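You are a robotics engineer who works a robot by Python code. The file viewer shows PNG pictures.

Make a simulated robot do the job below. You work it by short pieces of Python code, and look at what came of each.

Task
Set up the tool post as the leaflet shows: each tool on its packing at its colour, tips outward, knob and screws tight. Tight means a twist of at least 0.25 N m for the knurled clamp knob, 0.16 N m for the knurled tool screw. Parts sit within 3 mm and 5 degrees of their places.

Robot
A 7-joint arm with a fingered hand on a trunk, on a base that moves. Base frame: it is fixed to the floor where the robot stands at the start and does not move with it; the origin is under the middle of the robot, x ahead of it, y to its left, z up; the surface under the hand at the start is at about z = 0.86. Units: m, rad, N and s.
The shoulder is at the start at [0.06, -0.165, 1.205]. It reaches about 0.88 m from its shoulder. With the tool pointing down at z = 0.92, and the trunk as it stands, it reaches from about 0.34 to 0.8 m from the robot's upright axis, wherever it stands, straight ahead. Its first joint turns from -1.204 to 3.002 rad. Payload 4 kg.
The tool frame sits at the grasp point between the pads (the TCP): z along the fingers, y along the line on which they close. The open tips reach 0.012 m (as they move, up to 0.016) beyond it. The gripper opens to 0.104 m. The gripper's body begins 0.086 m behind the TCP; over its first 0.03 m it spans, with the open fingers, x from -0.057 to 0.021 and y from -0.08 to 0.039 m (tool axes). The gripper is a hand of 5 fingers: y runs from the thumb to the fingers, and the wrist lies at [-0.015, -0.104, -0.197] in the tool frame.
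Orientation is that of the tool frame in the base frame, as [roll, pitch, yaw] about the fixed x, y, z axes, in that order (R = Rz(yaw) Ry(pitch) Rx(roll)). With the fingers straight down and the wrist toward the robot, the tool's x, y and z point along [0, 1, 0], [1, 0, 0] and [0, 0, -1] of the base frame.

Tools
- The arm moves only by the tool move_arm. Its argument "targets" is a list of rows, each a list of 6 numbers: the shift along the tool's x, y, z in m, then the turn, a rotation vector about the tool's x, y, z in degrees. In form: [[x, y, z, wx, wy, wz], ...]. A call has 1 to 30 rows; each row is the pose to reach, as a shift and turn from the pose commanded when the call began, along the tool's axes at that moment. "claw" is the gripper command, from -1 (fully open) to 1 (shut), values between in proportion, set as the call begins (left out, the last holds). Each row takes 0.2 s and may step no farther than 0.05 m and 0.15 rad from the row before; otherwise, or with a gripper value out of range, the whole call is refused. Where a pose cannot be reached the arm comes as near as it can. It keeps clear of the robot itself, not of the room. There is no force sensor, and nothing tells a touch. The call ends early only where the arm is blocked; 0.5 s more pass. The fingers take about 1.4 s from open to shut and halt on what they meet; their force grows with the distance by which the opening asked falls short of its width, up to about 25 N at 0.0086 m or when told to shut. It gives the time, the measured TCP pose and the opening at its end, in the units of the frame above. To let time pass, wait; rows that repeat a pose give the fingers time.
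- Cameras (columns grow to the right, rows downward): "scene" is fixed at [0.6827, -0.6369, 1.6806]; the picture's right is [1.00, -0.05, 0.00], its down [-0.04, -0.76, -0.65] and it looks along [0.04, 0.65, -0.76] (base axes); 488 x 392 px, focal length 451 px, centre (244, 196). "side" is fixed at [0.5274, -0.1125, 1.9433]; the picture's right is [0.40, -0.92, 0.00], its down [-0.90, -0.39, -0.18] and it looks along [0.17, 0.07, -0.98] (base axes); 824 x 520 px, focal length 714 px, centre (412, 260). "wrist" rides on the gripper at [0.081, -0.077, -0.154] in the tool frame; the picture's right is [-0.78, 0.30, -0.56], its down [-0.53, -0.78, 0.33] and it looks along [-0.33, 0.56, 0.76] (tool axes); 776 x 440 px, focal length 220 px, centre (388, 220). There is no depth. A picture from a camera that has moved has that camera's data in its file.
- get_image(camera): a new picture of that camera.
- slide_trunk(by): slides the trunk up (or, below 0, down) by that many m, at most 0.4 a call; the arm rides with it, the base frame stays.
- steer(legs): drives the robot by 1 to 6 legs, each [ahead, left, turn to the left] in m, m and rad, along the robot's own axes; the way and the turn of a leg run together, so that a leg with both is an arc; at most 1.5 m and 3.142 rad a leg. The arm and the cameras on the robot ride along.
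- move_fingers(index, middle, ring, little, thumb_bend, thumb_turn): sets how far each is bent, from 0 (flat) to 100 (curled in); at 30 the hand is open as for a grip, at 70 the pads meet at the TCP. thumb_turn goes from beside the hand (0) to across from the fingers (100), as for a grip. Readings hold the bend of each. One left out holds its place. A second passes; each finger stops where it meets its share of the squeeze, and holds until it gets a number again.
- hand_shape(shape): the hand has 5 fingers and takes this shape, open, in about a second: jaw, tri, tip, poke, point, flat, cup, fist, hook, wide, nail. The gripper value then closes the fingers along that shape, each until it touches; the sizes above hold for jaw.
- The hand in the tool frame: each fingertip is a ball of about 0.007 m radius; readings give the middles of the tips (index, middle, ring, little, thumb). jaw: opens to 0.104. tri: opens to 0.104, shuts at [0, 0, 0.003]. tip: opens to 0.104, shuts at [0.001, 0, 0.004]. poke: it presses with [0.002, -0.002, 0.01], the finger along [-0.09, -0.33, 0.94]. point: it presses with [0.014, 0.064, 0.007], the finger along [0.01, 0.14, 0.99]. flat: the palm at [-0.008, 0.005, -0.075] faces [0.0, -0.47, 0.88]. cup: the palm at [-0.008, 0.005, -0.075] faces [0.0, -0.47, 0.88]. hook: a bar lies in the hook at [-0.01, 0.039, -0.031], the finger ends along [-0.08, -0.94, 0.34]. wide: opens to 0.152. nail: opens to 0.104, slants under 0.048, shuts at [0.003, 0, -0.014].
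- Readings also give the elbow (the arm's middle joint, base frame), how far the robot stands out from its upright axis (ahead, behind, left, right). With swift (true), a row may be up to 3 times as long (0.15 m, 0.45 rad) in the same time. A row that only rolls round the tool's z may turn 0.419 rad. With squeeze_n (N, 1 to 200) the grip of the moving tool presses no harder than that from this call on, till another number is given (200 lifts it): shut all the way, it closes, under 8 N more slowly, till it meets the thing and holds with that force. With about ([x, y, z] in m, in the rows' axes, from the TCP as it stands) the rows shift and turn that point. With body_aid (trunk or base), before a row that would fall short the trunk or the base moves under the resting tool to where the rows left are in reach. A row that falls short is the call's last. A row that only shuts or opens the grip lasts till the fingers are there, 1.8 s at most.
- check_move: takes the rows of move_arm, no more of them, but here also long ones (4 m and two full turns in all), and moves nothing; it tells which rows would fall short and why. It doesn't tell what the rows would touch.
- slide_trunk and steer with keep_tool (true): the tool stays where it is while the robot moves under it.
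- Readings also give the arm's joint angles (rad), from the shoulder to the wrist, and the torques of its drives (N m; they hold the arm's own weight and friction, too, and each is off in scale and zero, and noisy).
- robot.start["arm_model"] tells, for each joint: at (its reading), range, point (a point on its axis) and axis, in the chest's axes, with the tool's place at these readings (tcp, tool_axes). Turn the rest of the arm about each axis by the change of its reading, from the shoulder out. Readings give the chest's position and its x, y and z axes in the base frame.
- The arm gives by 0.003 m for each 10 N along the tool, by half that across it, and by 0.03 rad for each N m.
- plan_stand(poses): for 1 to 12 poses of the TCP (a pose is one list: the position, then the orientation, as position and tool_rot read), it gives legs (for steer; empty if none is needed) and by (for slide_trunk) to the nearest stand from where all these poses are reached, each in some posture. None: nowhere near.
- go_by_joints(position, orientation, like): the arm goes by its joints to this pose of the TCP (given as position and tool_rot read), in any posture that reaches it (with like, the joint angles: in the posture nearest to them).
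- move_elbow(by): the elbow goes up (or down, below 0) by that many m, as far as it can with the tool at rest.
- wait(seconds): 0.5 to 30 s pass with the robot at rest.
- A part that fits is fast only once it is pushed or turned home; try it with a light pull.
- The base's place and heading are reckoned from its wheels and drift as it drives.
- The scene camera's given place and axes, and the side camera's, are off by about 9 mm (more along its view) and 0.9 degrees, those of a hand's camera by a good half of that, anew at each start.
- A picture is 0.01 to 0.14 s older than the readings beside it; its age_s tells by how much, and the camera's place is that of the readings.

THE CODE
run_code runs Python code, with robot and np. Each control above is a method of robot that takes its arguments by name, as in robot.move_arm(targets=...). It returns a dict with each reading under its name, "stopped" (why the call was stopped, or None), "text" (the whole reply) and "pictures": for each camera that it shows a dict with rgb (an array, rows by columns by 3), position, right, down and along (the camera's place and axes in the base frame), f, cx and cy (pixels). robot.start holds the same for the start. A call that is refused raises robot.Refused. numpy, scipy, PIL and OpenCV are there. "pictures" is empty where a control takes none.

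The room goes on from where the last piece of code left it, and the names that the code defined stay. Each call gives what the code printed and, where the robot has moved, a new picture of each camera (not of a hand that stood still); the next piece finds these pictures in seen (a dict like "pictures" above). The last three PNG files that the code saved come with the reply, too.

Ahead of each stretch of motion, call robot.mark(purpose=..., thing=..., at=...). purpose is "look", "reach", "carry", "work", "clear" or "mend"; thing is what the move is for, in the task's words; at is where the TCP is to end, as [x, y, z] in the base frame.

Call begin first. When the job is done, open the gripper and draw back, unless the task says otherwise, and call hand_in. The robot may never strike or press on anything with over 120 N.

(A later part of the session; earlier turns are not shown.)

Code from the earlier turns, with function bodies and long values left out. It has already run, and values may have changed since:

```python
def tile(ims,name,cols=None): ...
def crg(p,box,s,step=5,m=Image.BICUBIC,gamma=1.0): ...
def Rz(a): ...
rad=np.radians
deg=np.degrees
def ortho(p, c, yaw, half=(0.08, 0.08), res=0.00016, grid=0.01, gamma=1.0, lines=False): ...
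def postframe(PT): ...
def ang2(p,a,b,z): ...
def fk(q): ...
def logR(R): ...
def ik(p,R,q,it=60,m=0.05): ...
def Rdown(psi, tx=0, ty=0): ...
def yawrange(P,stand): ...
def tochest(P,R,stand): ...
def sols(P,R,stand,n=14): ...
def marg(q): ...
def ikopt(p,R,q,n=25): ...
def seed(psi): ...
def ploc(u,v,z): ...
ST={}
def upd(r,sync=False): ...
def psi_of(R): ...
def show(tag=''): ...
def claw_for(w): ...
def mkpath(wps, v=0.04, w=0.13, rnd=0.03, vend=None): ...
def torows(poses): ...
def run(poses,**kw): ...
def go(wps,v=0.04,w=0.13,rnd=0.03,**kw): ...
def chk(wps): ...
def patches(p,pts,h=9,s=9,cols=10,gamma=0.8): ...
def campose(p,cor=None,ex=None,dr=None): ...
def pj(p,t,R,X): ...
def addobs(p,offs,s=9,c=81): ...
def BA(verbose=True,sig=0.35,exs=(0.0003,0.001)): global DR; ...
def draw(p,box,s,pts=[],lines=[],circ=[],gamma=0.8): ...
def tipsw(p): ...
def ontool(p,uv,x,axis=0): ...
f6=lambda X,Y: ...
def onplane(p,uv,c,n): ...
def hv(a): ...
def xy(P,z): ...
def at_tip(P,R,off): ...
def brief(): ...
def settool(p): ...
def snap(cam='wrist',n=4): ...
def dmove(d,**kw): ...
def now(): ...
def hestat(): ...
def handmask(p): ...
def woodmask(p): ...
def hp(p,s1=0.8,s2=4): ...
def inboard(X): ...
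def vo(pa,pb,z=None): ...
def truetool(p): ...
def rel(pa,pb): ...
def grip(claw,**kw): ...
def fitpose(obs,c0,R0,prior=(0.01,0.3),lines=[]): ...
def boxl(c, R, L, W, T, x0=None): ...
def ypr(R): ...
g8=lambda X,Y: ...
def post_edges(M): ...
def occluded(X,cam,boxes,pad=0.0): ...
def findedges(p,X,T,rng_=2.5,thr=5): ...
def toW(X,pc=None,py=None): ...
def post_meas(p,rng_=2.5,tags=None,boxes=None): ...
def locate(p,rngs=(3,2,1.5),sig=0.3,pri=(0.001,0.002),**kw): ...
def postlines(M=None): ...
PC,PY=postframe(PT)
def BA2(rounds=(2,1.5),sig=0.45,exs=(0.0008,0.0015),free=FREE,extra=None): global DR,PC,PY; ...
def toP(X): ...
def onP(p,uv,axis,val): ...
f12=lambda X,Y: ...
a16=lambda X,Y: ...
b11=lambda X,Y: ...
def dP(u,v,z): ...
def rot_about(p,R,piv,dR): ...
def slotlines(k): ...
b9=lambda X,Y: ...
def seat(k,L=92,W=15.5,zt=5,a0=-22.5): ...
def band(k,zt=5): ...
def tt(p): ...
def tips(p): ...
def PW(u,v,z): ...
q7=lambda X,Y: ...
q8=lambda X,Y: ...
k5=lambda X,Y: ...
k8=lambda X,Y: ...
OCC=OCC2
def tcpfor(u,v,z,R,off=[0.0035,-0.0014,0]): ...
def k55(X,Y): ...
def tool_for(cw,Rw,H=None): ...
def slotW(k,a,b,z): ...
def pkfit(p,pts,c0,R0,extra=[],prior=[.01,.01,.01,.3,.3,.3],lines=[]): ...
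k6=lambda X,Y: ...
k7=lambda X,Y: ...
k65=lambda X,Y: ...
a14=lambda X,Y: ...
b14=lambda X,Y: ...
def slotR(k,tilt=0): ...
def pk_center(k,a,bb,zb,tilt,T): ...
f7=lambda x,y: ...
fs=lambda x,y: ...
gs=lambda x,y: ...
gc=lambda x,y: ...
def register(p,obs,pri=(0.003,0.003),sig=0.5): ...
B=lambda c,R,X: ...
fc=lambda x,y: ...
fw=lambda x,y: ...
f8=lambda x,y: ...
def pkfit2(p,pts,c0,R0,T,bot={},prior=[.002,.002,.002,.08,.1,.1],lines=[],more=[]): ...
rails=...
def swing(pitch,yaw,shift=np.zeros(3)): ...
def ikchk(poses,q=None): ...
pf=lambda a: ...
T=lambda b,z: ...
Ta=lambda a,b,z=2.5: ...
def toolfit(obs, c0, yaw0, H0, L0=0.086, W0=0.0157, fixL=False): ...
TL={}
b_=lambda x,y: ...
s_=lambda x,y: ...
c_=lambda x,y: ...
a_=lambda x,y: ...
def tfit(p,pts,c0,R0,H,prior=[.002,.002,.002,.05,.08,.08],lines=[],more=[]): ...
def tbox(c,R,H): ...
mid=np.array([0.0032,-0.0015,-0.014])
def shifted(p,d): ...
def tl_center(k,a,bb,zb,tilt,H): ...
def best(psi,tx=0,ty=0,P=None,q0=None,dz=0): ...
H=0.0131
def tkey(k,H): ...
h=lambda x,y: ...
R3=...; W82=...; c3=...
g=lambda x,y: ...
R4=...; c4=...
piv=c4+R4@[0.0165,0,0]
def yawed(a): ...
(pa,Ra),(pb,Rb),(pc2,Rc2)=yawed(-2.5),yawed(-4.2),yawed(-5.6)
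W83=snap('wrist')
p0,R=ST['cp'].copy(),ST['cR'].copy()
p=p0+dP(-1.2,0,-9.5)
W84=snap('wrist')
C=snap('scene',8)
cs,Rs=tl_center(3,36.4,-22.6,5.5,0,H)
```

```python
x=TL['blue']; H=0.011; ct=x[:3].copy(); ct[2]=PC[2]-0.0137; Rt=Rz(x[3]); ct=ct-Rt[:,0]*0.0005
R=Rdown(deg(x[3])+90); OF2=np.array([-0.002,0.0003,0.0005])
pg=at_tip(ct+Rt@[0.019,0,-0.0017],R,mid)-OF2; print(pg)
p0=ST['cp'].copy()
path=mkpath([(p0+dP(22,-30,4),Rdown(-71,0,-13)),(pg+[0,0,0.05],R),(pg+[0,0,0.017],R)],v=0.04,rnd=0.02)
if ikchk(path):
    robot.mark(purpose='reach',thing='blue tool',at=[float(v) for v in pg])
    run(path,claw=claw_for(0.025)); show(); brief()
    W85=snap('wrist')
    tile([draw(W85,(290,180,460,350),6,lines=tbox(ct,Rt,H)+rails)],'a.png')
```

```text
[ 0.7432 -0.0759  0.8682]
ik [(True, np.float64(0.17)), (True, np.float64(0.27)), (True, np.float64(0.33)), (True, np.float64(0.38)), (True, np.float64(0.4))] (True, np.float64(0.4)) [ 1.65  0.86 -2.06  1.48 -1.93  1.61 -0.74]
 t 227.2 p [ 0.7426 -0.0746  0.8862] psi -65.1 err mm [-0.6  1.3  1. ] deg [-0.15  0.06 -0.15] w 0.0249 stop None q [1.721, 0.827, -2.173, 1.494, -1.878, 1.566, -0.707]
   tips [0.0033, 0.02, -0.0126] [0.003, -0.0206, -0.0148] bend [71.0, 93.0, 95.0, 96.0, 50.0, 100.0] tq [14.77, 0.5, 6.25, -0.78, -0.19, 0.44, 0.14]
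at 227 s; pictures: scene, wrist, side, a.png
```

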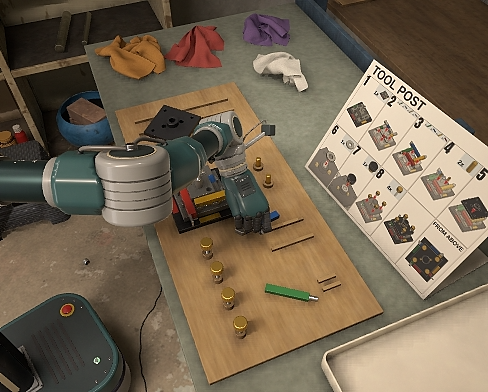

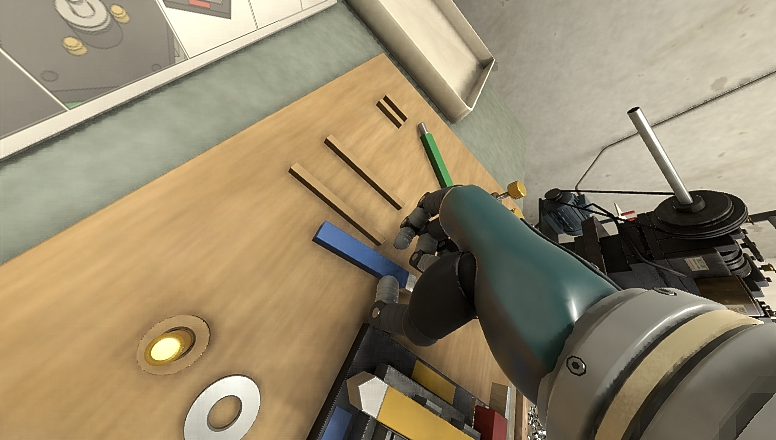

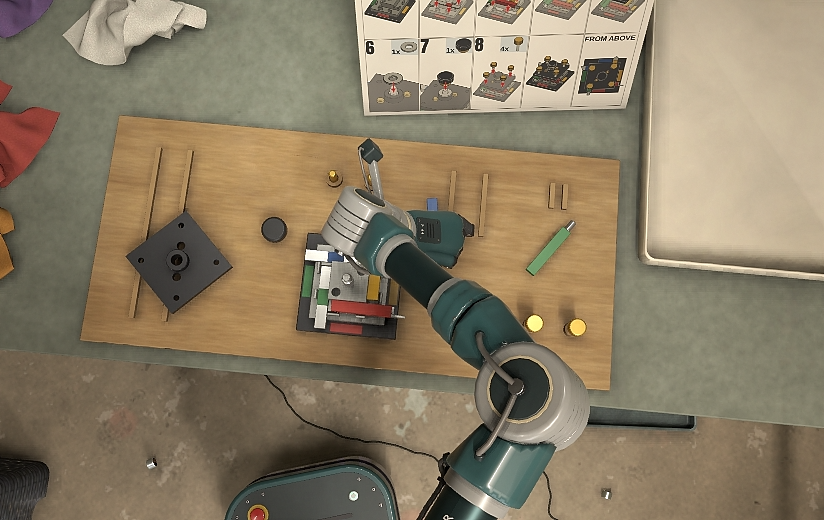

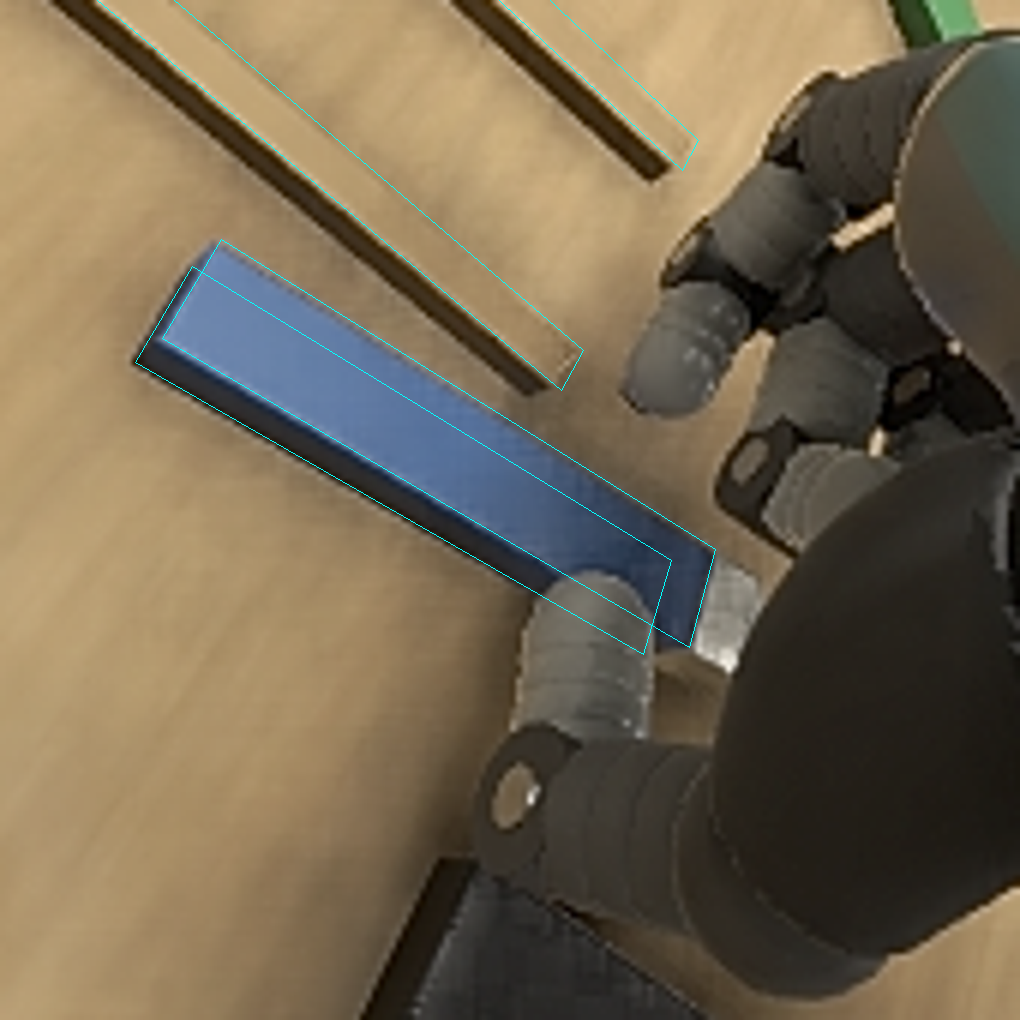

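```python
h=lambda x,y:(290+x/6,180+y/6)
c1,R1=tfit(W85,{'bL':h(218,241),'bR':h(163,339),'bR_':h(134,360),'tL':h(716,551),'tR':h(691,649)},ct,Rt,H,prior=[.003,.003,.001,.005,.005,.02])
tp,tR=truetool(W85); m=R1.T@(tp+tR@mid-c1); print('closed mid in bar frame',m*1000)
R=ST['cR']; pg=ST['cp']+R1@(np.array([0.0188,0,-0.0019])-m); print(pg)
if np.linalg.norm((pg-ST['cp'])[:2])<0.004:
    robot.mark(purpose='reach',thing='blue tool',at=[float(v) for v in pg])
    run([(pg+[0,0,0.011],R),(pg+[0,0,0.0035],R),(pg,R)]); show()
    run([(pg,R)]*6,claw=1,squeeze_n=20); show(); brief()
    robot.mark(purpose='carry',thing='blue tool',at=[float(v) for v in pg+[0,0,0.022]])
    run([(pg+[0,0,z],R) for z in (0.003,0.009,0.016,0.021,0.022)]); show(); brief()
    W86=snap('wrist'); C=snap('scene'); S=snap('side')
    tile([draw(W86,(305,190,445,320),7)],'a.png')
```

```text
res [ 0.4 -0.2 -0.3 -0.   0.1  0.4  0.  -0.1 -0.3 -0. ] sd mm [0.1 0.3 0.5] deg [0.3 0.3 0.2]
  centre [ 103.4 -114.9  -13.3] ypr [-155.27   -0.04   -0.01] butt [ 146.  -109.1  -13.3] buttbot [ 145.9 -109.1  -24.3] tipend [  60.8 -120.8  -13.2] | tool: centre [21.1 -1.7 -0.6] axis [-1.    -0.003  0.001]
  tips in bar frame [[17.8, 21.7, 12.0], [18.2, -18.9, 14.2]]
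closed mid in bar frame [17.9151  0.2338 13.4171]
[ 0.7423 -0.076   0.8699]
 t 228.3 p [ 0.7432 -0.0758  0.8703] psi -65.2 err mm [0.9 0.2 0.4] deg [0.21 0.17 0.02] w 0.0249 stop None q [1.691, 0.82, -2.173, 1.477, -1.887, 1.539, -0.696]
 t 230.5 p [ 0.7426 -0.0745  0.8708] psi -65.3 err mm [0.3 1.5 0.9] deg [-0.09  0.11  0.08] w 0.0088 stop None q [1.688, 0.817, -2.176, 1.477, -1.888, 1.541, -0.695]
   tips [0.0033, 0.0108, -0.0128] [0.0027, -0.0145, -0.0146] bend [74.0, 100.0, 100.0, 100.0, 50.0, 100.0] tq [14.47, 0.73, 6.03, -1.2, 0.1, 0.38, 0.08]
 t 231.8 p [ 0.7429 -0.0757  0.8916] psi -65.3 err mm [ 0.6  0.3 -0.3] deg [0.03 0.   0.08] w 0.0088 stop None q [1.731, 0.836, -2.164, 1.501, -1.876, 1.581, -0.714]
   tips [0.0033, 0.0108, -0.0128] [0.0027, -0.0145, -0.0146] bend [74.0, 100.0, 100.0, 100.0, 50.0, 100.0] tq [15.43, 0.33, 7.39, -1.91, -0.11, 0.58, 0.05]
at 232 s; pictures: scene, wrist, side, a.png
```

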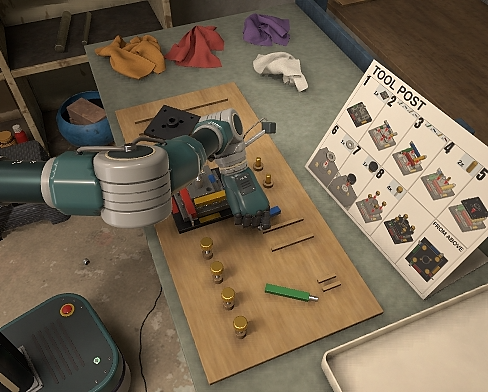

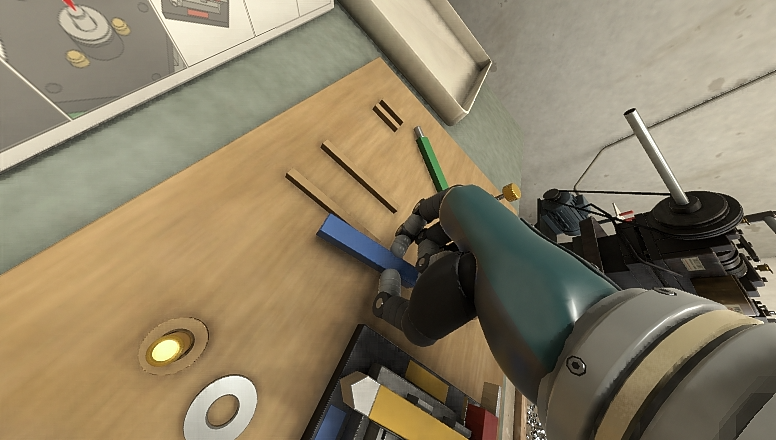

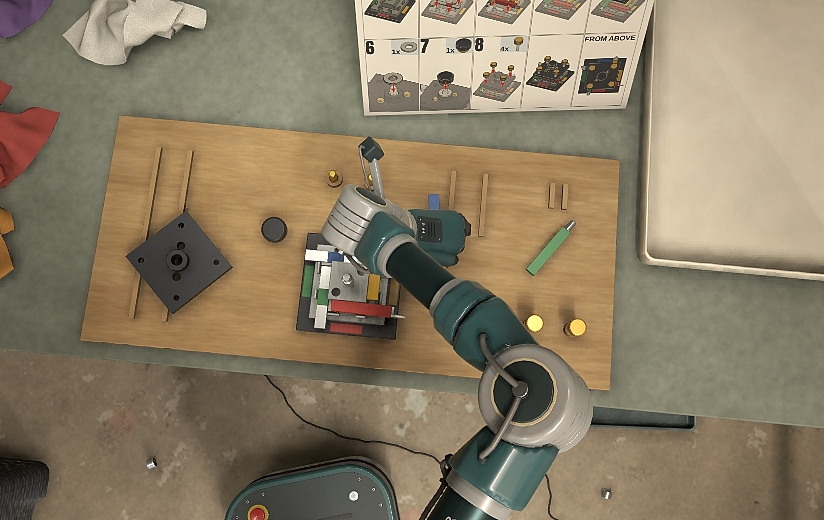

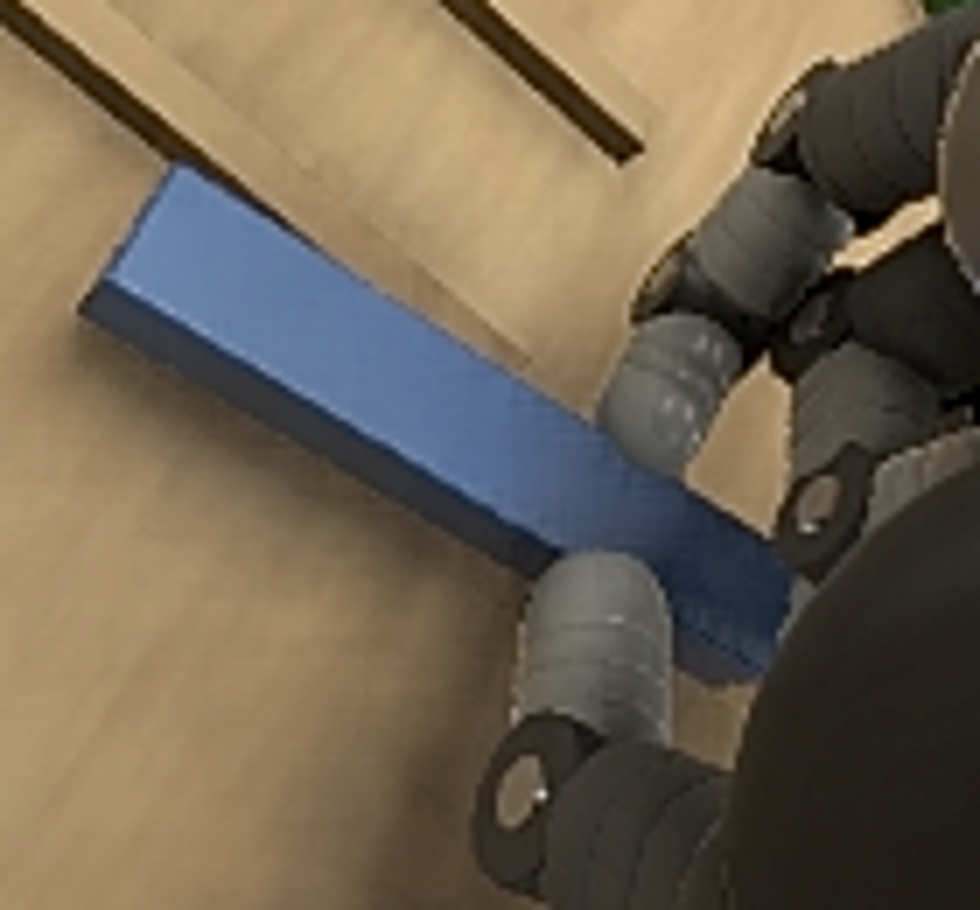

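```python
h=lambda x,y:(305+x/7,190+y/7)
c2,R2=tfit(W86,{'bL':h(180,161),'bR':h(106,275),'bR_':h(77,310),'tL':h(797,577),'tR_':h(716,688)},c1+[0,0,0.0215],R1,H,prior=[.0015,.0015,.001,.03,.06,.08],lines=[('R',h(750,662)),('R',h(540,540))])
tp,tR=truetool(W86); HOLD=(tR.T@(c2-tp),tR.T@R2)
cw,Rw=tl_center(0,38.0,-20.5,27,4,H)
p,R=tool_for(cw,Rw); OFF=np.array([-0.001,-0.001,0.0005]); p=p-OFF
print(toP(p),psi_of(R),R[:,2])
p0=ST['cp'].copy()
path=mkpath([(p0+[-0.002,0.004,0.045],Rdown(-72)),(PW(62,0,72),Rdown(-135)),(p+dP(3,0,28),R),(p,R)],v=0.035,w=0.135,rnd=0.03)
if ikchk(path):
    robot.mark(purpose='carry',thing='blue tool',at=[float(v) for v in p])
    run(path); show(); brief()
    W87=snap('wrist'); locate(W87,pri=(0.001,0.0015)); tp,tR=tt(W87); C=snap('scene'); S=snap('side')
    c3,R3=tp+tR@HOLD[0],tR@HOLD[1]
    tile([draw(W87,(300,190,440,320),7,lines=tbox(c3,R3,H)[:1]+slotlines(0),gamma=0.7),draw(C,(185,155,255,225),12,lines=tbox(c3,R3,H)[:1])],'a.png',2)
```

```text
res [ 0.3 -0.1  0.1  0.   0.1  0.2  0.7 -2.2 -0.5  1.  -1.1 -0.2] sd mm [0.2 0.4 0.8] deg [1.  0.9 0.4]
  centre [ 105.1 -115.9    8.1] ypr [-157.49   -3.5    -0.83] butt [ 147.8 -111.7    5.5] buttbot [ 147.1 -111.6   -5.5] tipend [  62.4 -120.1   10.7] | tool: centre [ 22.8  -2.2 -14.1] axis [-0.997 -0.04  -0.06 ]
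  tips in bar frame [[18.9, 13.8, -2.3], [20.6, -11.5, -0.9]]
[35.9446 45.1653 26.6108] -160.77420621306103 [-0.0173  0.0046 -0.9998]
ik [(True, np.float64(0.36)), (True, np.float64(0.3)), (True, np.float64(0.27)), (True, np.float64(0.25)), (True, np.float64(0.22)), (True, np.float64(0.2)), (True, np.float64(0.18)), (True, np.float64(0.16)), (True, np.float64(0.14)), (True, np.float64(0.13)), (True, np.float64(0.14)), (True, np.float64(0.15)), (True, np.float64(0.18)), (True, np.float64(0.23)), (True, np.float64(0.25))] (True, np.float64(0.25)) [ 1.68  0.46 -2.15  0.93 -0.78  1.76  0.58]
 t 235.3 p [0.6484 0.0687 0.9237] psi -161.1 err mm [-1.4 -0.4 -1. ] deg [0.01 0.05 0.32] w 0.0087 stop None q [1.614, 0.515, -1.958, 0.976, -0.92, 1.812, 0.66]
   tips [0.0033, 0.0108, -0.0128] [0.0027, -0.0145, -0.0146] bend [74.0, 100.0, 100.0, 100.0, 50.0, 100.0] tq [18.47, 1.04, 6.93, -0.45, 0.9, 0.55, 0.04]
  locate n 203 med 0.25 ex [  3.   -1.5   1.5  -9.2 -22.4  -0.9]
true [0.6474 0.0675 0.9225] psi -160.72 true-cmd mm [-2.3 -1.6 -2.2] deg [ 1.04  0.71 -0.06]
at 235 s; pictures: scene, wrist, side, a.png
```

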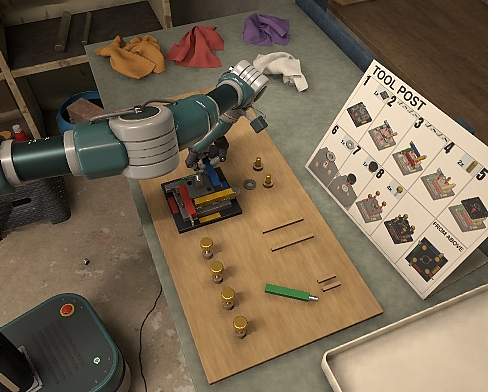

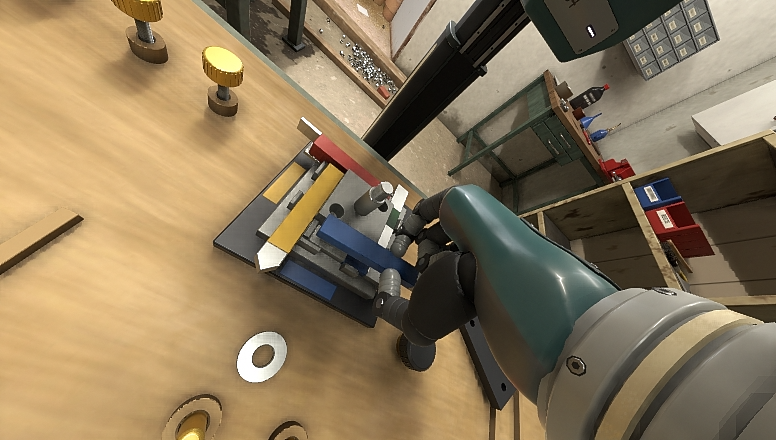

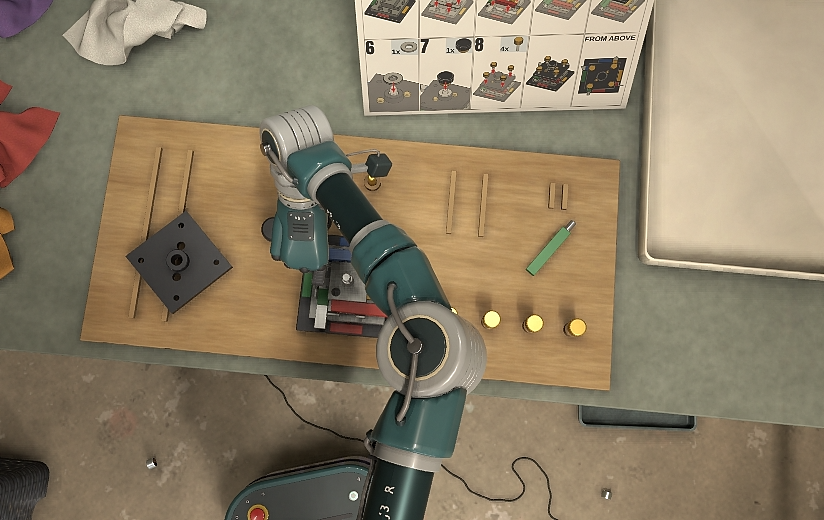

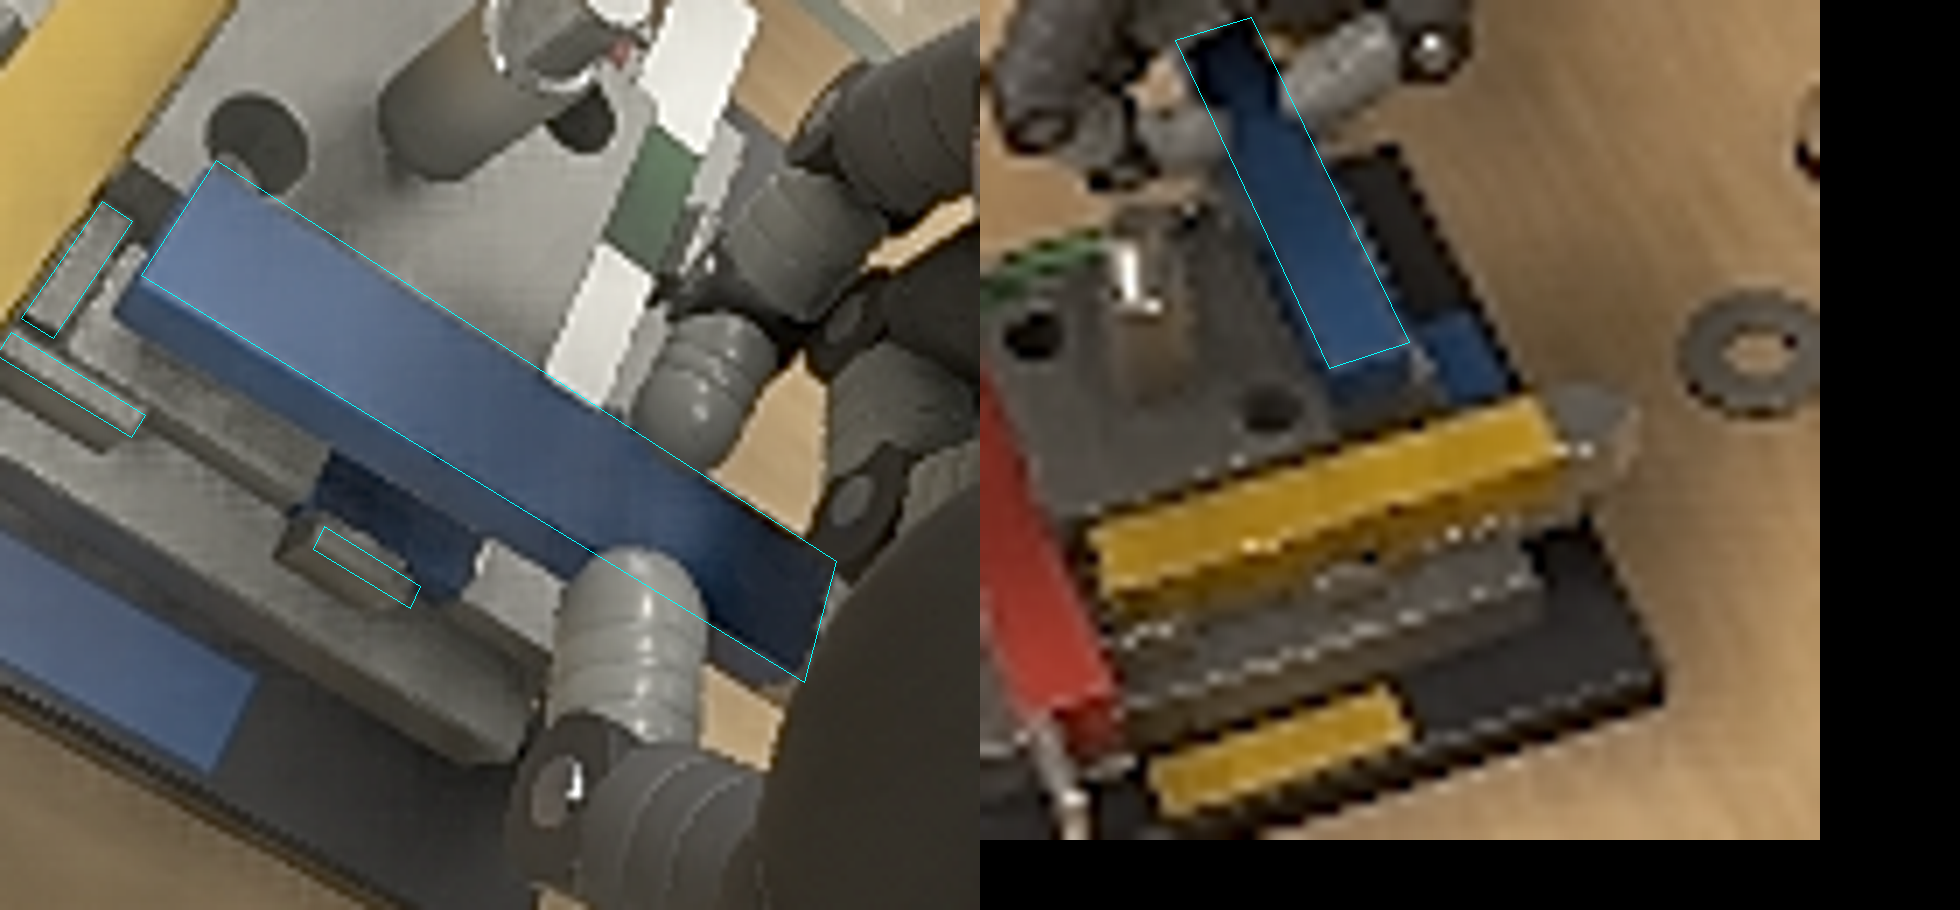

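```python
def sbox(k,a0,a1,b0,b1,z0,z1):
    A=Rz(k*np.pi/2)@np.array([a0,b0,z0]);Bq=Rz(k*np.pi/2)@np.array([a1,b1,z1]); return (list(np.minimum(A,Bq)),list(np.maximum(A,Bq)))
OCC=OCC[:3]+[sbox(k,27,46,-24,86,0.5,20.5) for k in (2,3)]+[sbox(k,27,46,-24,70,0.5,11.5) for k in (0,1)]+[sbox(k,44,51.5,b0,b1,0.5,13) for k in range(4) for b0,b1 in ((-28,-9),(13.5,29.5))]
TAGS=('b','s','p0','p1','pl','h')
def loc(p,extra=[],pri=(0.001,0.0015),tags=TAGS):
    p['ex']=np.zeros(6); locate(p,pri=pri,tags=tags,boxes=OCC+extra); return tt(p)
tp,tR=loc(W87,[sbox(0,27,48,-24,86,25,48)])
h=lambda x,y:(300+x/7,190+y/7); g=lambda x,y:(185+(x-980)/12,155+y/12)
c4,R4=tfit(W87,{'bL':h(216,162),'bR':h(142,276),'bR_':h(113,312)},tp+tR@HOLD[0],tR@HOLD[1],H,prior=[.001,.001,.001,.03,.04,.05],lines=[('R',h(780,665)),('R',h(570,538)),('L',h(800,535)),('L',h(560,380))],more=[(C,'bL',g(1330,368)),(C,'bR',g(1410,342))])
print(np.round(toP(tips(W87))[[0,4]],1))
tile([draw(W87,(290,180,440,320),7,lines=tbox(c4,R4,H)[:1]+slotlines(0)+seat(0,90.5,15.7,8),gamma=0.7)],'a.png',1)
```

```text
locate n 157 med 0.19 ex [-1.1  0.1 -0.5 -0.3 -0.1 -0.6]
true [0.6484 0.0672 0.9238] psi -160.87 true-cmd mm [-1.4 -1.9 -0.9] deg [-0.05 -0.12  0.09]
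  res [ 0.1 -0.1  0.  -0.   0.1  0.   0.3  0.1  0.3  0.3 -0.   0.1 -0.  -0.1] sd mm [0.4 0.2 0.7] deg [1.2 1.  0.5]
  centre [37.2 21.  39.5] ypr [106.77  -4.59   0.12] butt [ 37.1 -21.9  36. ] buttbot [ 37.1 -21.   25. ] tipend [37.3 63.8 42.9] | tool: centre [ 22.8  -2.  -14. ] axis [-0.997 -0.04  -0.069]
  tips in bar frame [[18.8, 13.6, -2.3], [20.5, -11.7, -1.0]]
[[23.6 39.9 38.6]
 [48.9 41.5 40.1]]
at 235 s; pictures: a.png
```

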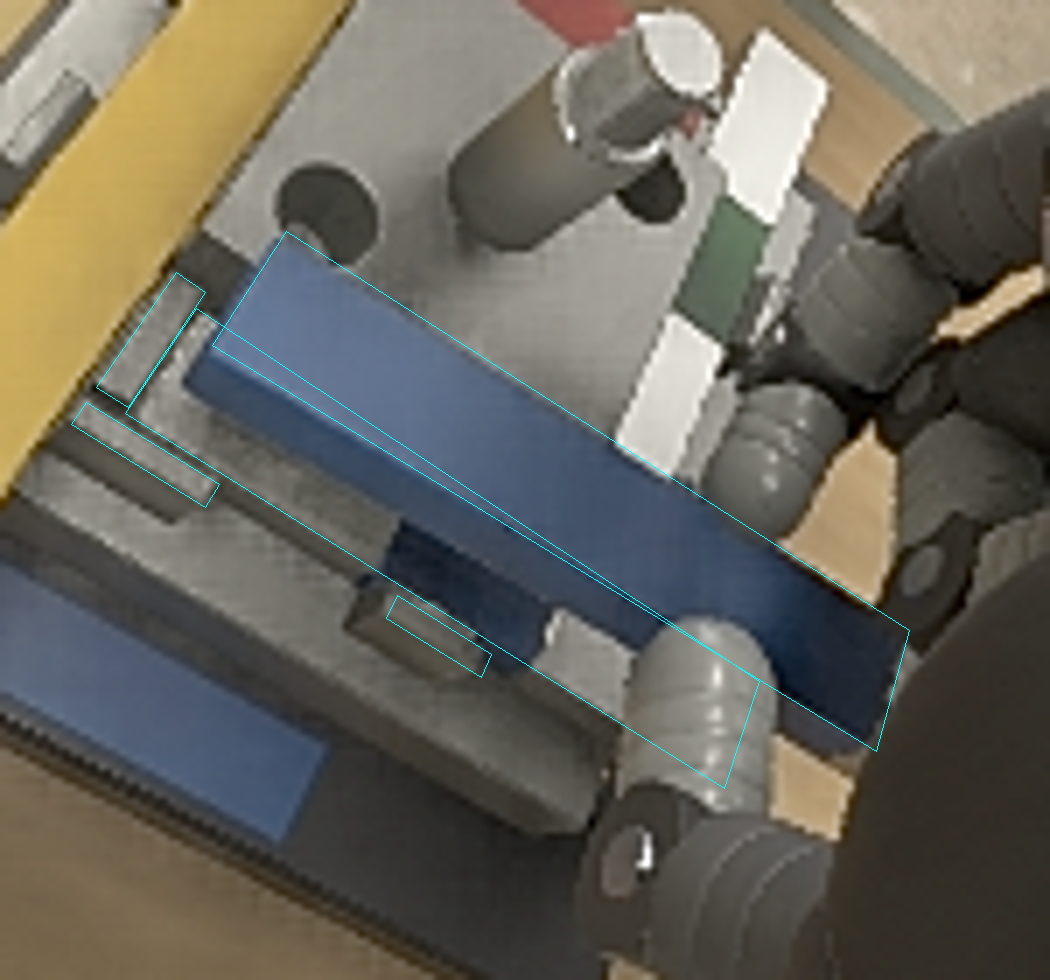

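```python
p0,R=ST['cp'].copy(),ST['cR'].copy(); p=p0+dP(-0.9,-1.1,-18.2)
robot.mark(purpose='carry',thing='blue tool',at=[float(v) for v in p])
run([(p0+dP(0,0,-4),R),(p0+dP(-0.5,-0.2,-10),R),(p0+dP(-0.9,-0.5,-14.5),R),(p0+dP(-0.9,-0.8,-17.2),R),(p,R)]); show(); brief()
robot.mark(purpose='clear',thing='blue tool',at=[float(v) for v in p+dP(0,8,35)])
run([(p,R),(p,R),(p+dP(0,1.5,8),R),(p+dP(0,5,22),R),(p+dP(0,8,35),R)],claw=claw_for(0.028)); show(); brief()
W88=snap('wrist'); OCC[5]=sbox(0,27,46,-24,86,0.5,20.5); tp,tR=loc(W88); C=snap('scene',8); S=snap('side',8)
cs,Rs=tl_center(0,36.4,-22.6,8,0,H)
tile([draw(W88,(280,190,420,320),7,lines=tbox(cs,Rs,H)[:1],gamma=0.7),draw(C,(175,160,255,230),12,lines=tbox(cs,Rs,H)[:1])],'a.png',2)
```

```text
t 236.5 p [0.6506 0.0686 0.9065] psi -161.0 err mm [ 1.4  0.8 -0. ] deg [0.01 0.05 0.21] w 0.0081 stop None q [1.585, 0.508, -1.962, 0.958, -0.934, 1.791, 0.641]
   tips [0.0026, 0.0118, -0.0119] [0.0024, -0.0144, -0.0152] bend [74.0, 100.0, 100.0, 100.0, 50.0, 100.0] tq [18.04, 0.41, 6.24, -1.77, 0.94, 0.59, -0.04]
 t 238.9 p [0.6489 0.0766 0.9411] psi -161.0 err mm [ 2.   1.2 -0.4] deg [0.01 0.05 0.21] w 0.0281 stop None q [1.635, 0.508, -1.941, 0.976, -0.915, 1.838, 0.679]
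   tips [0.0021, 0.0218, -0.0133] [0.0018, -0.0229, -0.0154] bend [70.0, 93.0, 95.0, 97.0, 50.0, 100.0] tq [16.93, 0.91, 6.39, -1.65, 0.82, 0.53, -0.06]
  locate n 172 med 0.19 ex [-0.1 -2.1 -0.4  0.3 -0.2 -0.4]
true [0.6469 0.0738 0.9416] psi -160.82 true-cmd mm [-0.1 -1.6  0. ] deg [ 0.1  -0.08  0.04]
at 239 s; pictures: scene, wrist, side, a.png
```

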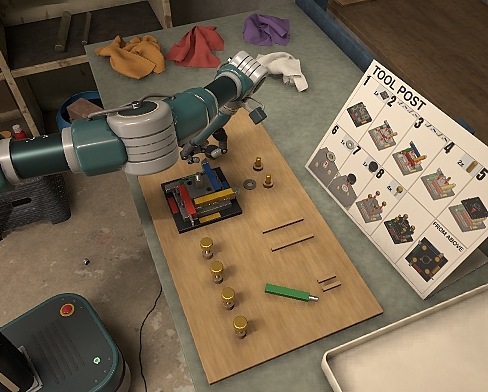

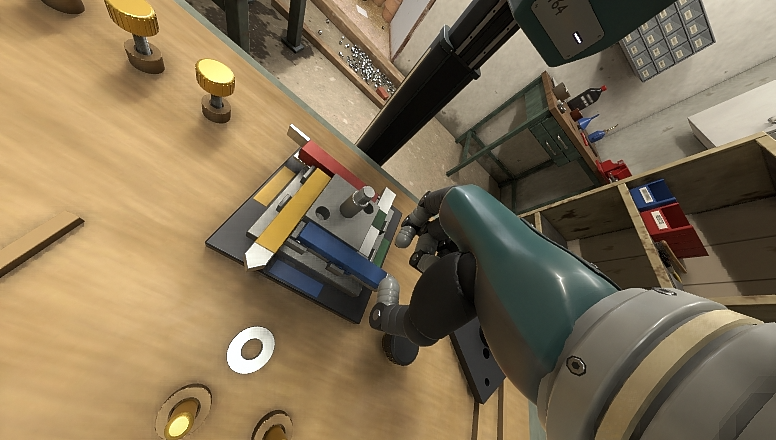

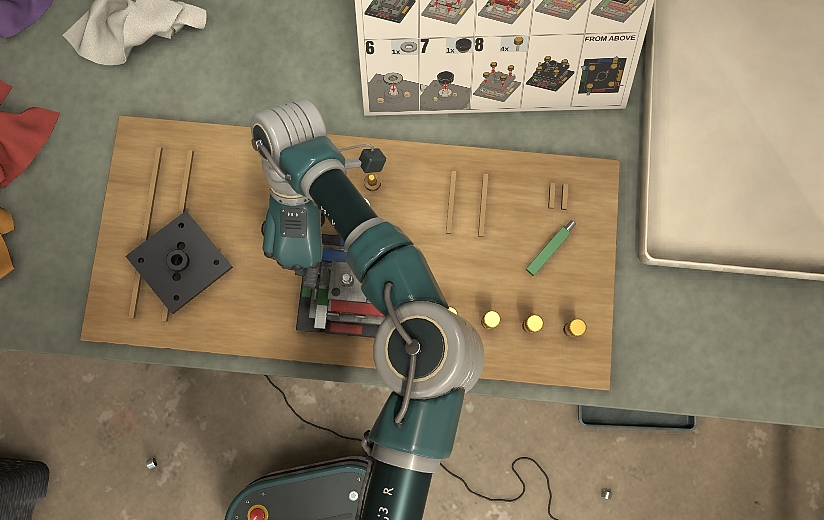

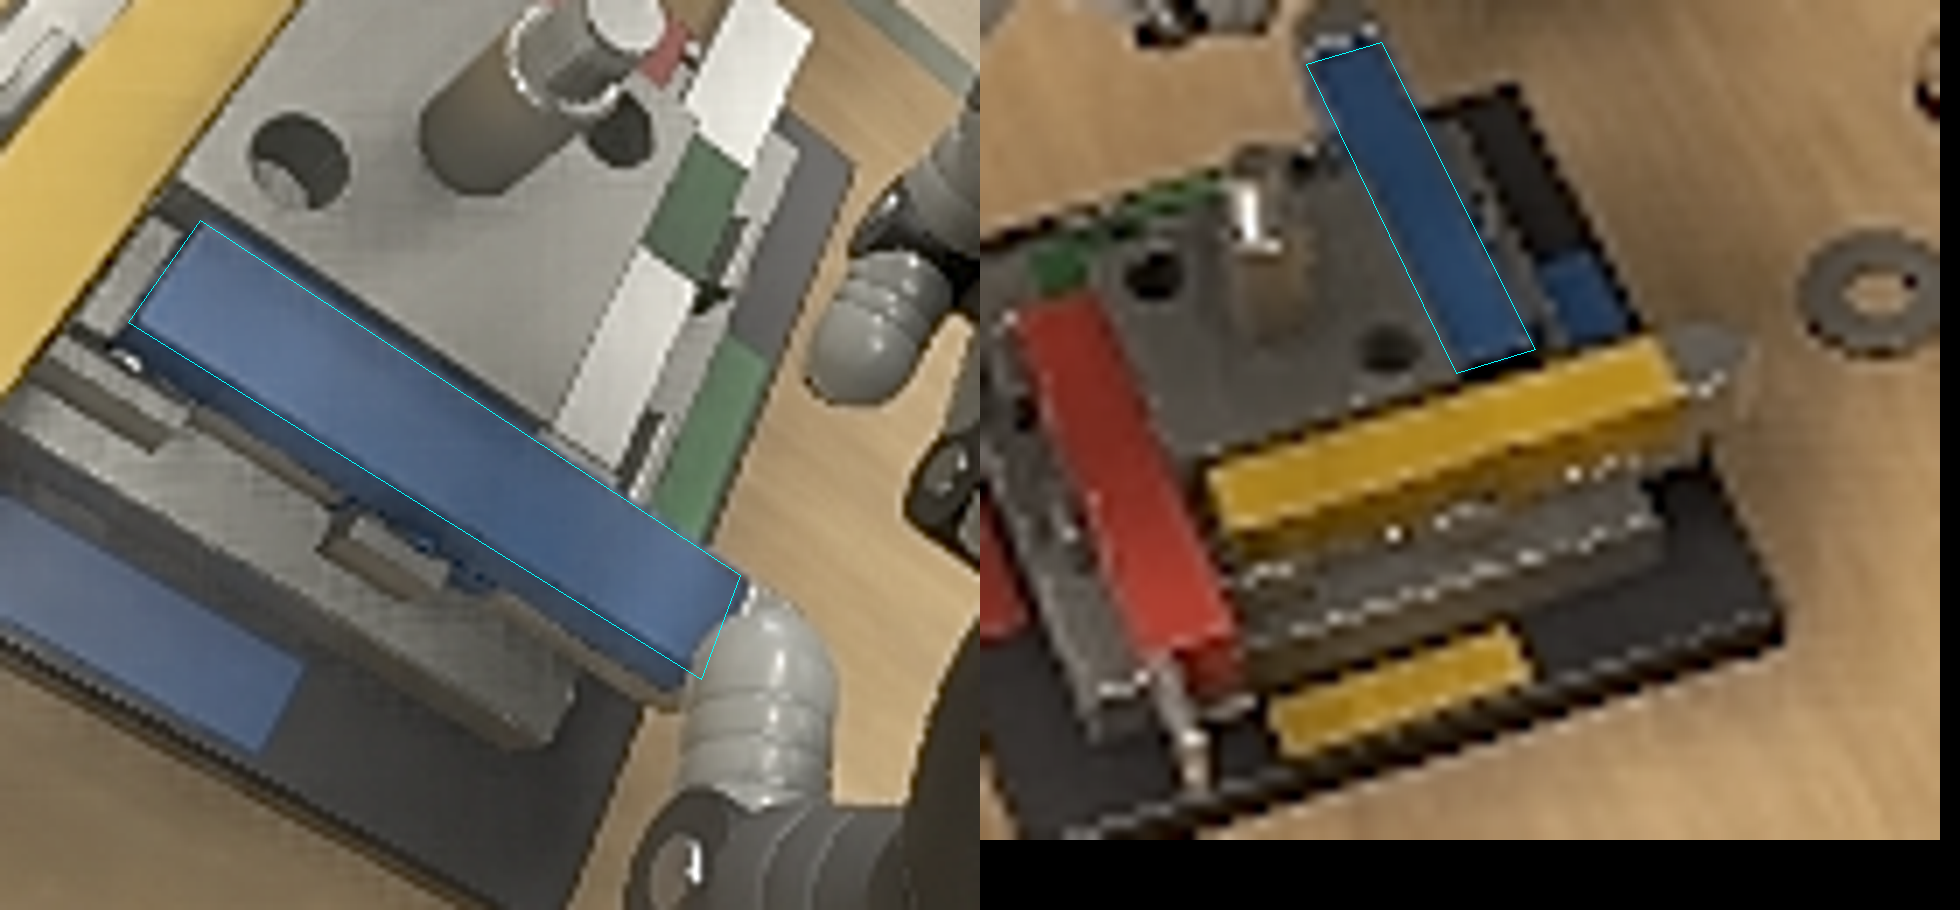

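```python
x=TL['green']; H=0.0091; ct=x[:3].copy(); Rt=Rz(x[3])
R=Rdown(deg(x[3])-90); OF2=np.array([-0.0025,0.0003,0.001])
pg=at_tip(ct+Rt@[0.033,0,-0.0008],R,mid)-OF2; print(pg)
p0=ST['cp'].copy()
path=mkpath([(p0+dP(15,-20,38),Rdown(-155)),(PW(95,-200,70),Rdown(-122)),(pg+[0,0,0.05],R),(pg+[0,0,0.016],R)],v=0.045,rnd=0.03)
r=ST['r']; Rc=np.array(r['chest axes']).T; pc=np.array(r['chest position'])
print('place',best(-253.1,0,0,slotW(1,36.4,54,20),np.array([1.6,0.8,-2.0,1.4,-0.5,1.2,2.2])))
if ikchk(path):
    robot.mark(purpose='reach',thing='green tool',at=[float(v) for v in pg])
    run(path,claw=claw_for(0.027)); show(); brief()
    W89=snap('wrist')
    tile([draw(W89,(300,190,460,340),6,lines=tbox(ct,Rt,H)+rails)],'a.png')
```

```text
[ 0.8199 -0.2526  0.8679]
place (True, np.float64(0.62), array([ 1.38,  1.19, -1.63,  1.89, -1.27,  0.85,  2.36]))
ik [(True, np.float64(0.13)), (True, np.float64(0.09)), (True, np.float64(0.09)), (True, np.float64(0.1)), (True, np.float64(0.11)), (True, np.float64(0.12)), (True, np.float64(0.15)), (True, np.float64(0.19)), (True, np.float64(0.24)), (True, np.float64(0.31)), (True, np.float64(0.33))] (True, np.float64(0.33)) [ 1.55  0.86 -2.07  0.74 -1.65  1.68 -0.77]
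 t 242.1 p [ 0.8214 -0.2525  0.8843] psi -109.7 err mm [1.5 0.1 0.4] deg [-0.09 -0.11  0.24] w 0.0272 stop None q [1.6, 0.845, -2.196, 0.759, -1.559, 1.642, -0.756]
   tips [0.0015, 0.0212, -0.0129] [0.0018, -0.0229, -0.0154] bend [71.0, 93.0, 95.0, 97.0, 50.0, 100.0] tq [14.78, 0.47, 4.34, -3.0, -0.14, 0.5, 0.03]
at 242 s; pictures: scene, wrist, side, a.png
```

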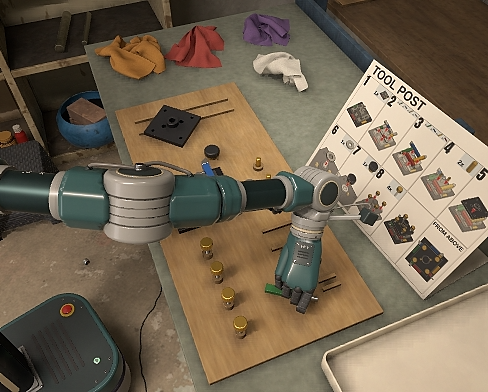

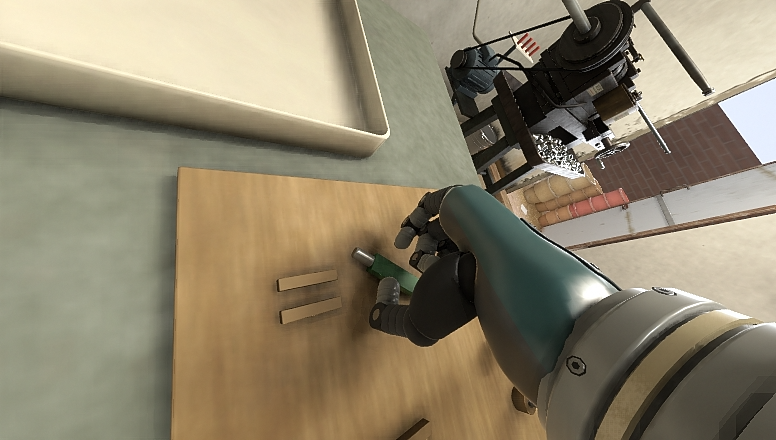

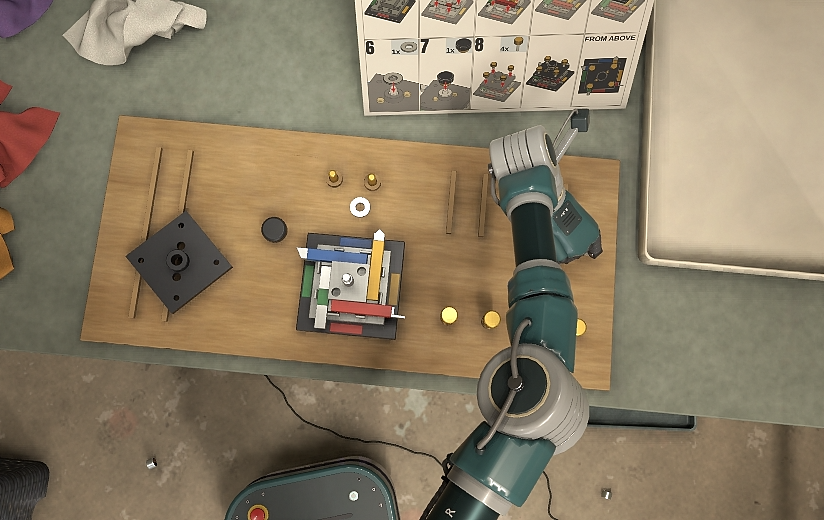

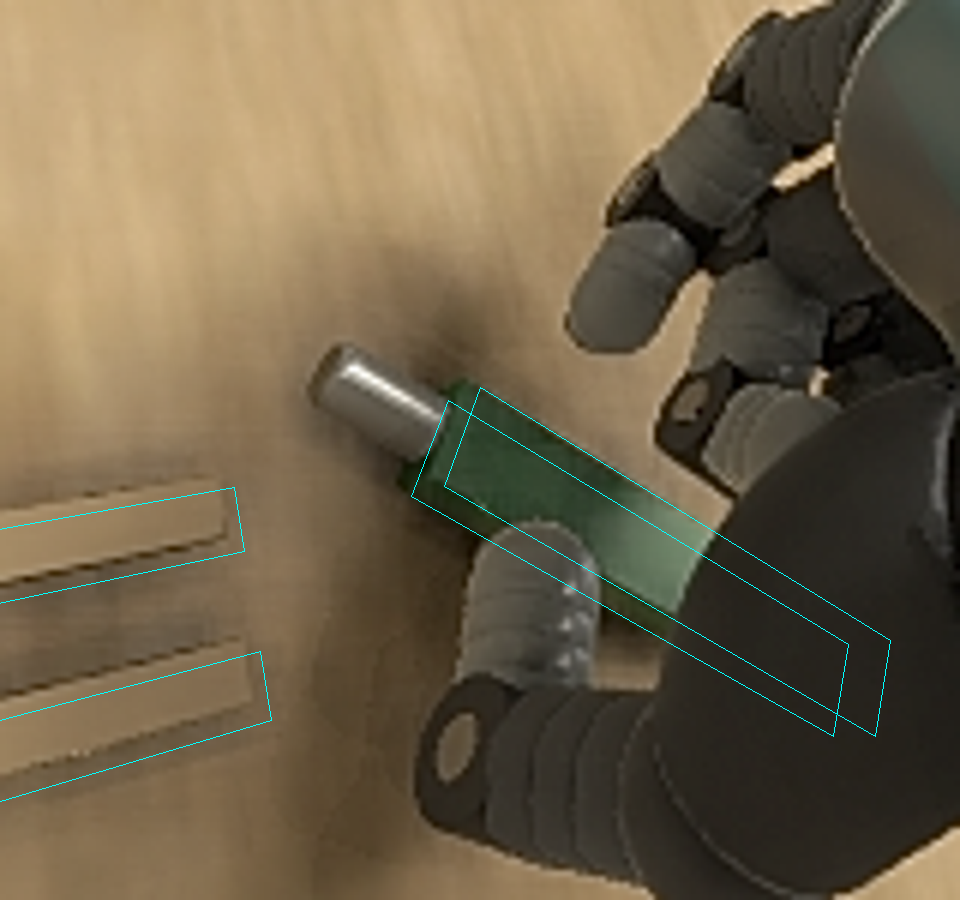

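```python
tile([crg(W89,(268,240,428,335),10,gamma=0.65)],'a.png')
```

```text
at 242 s; pictures: a.png
```

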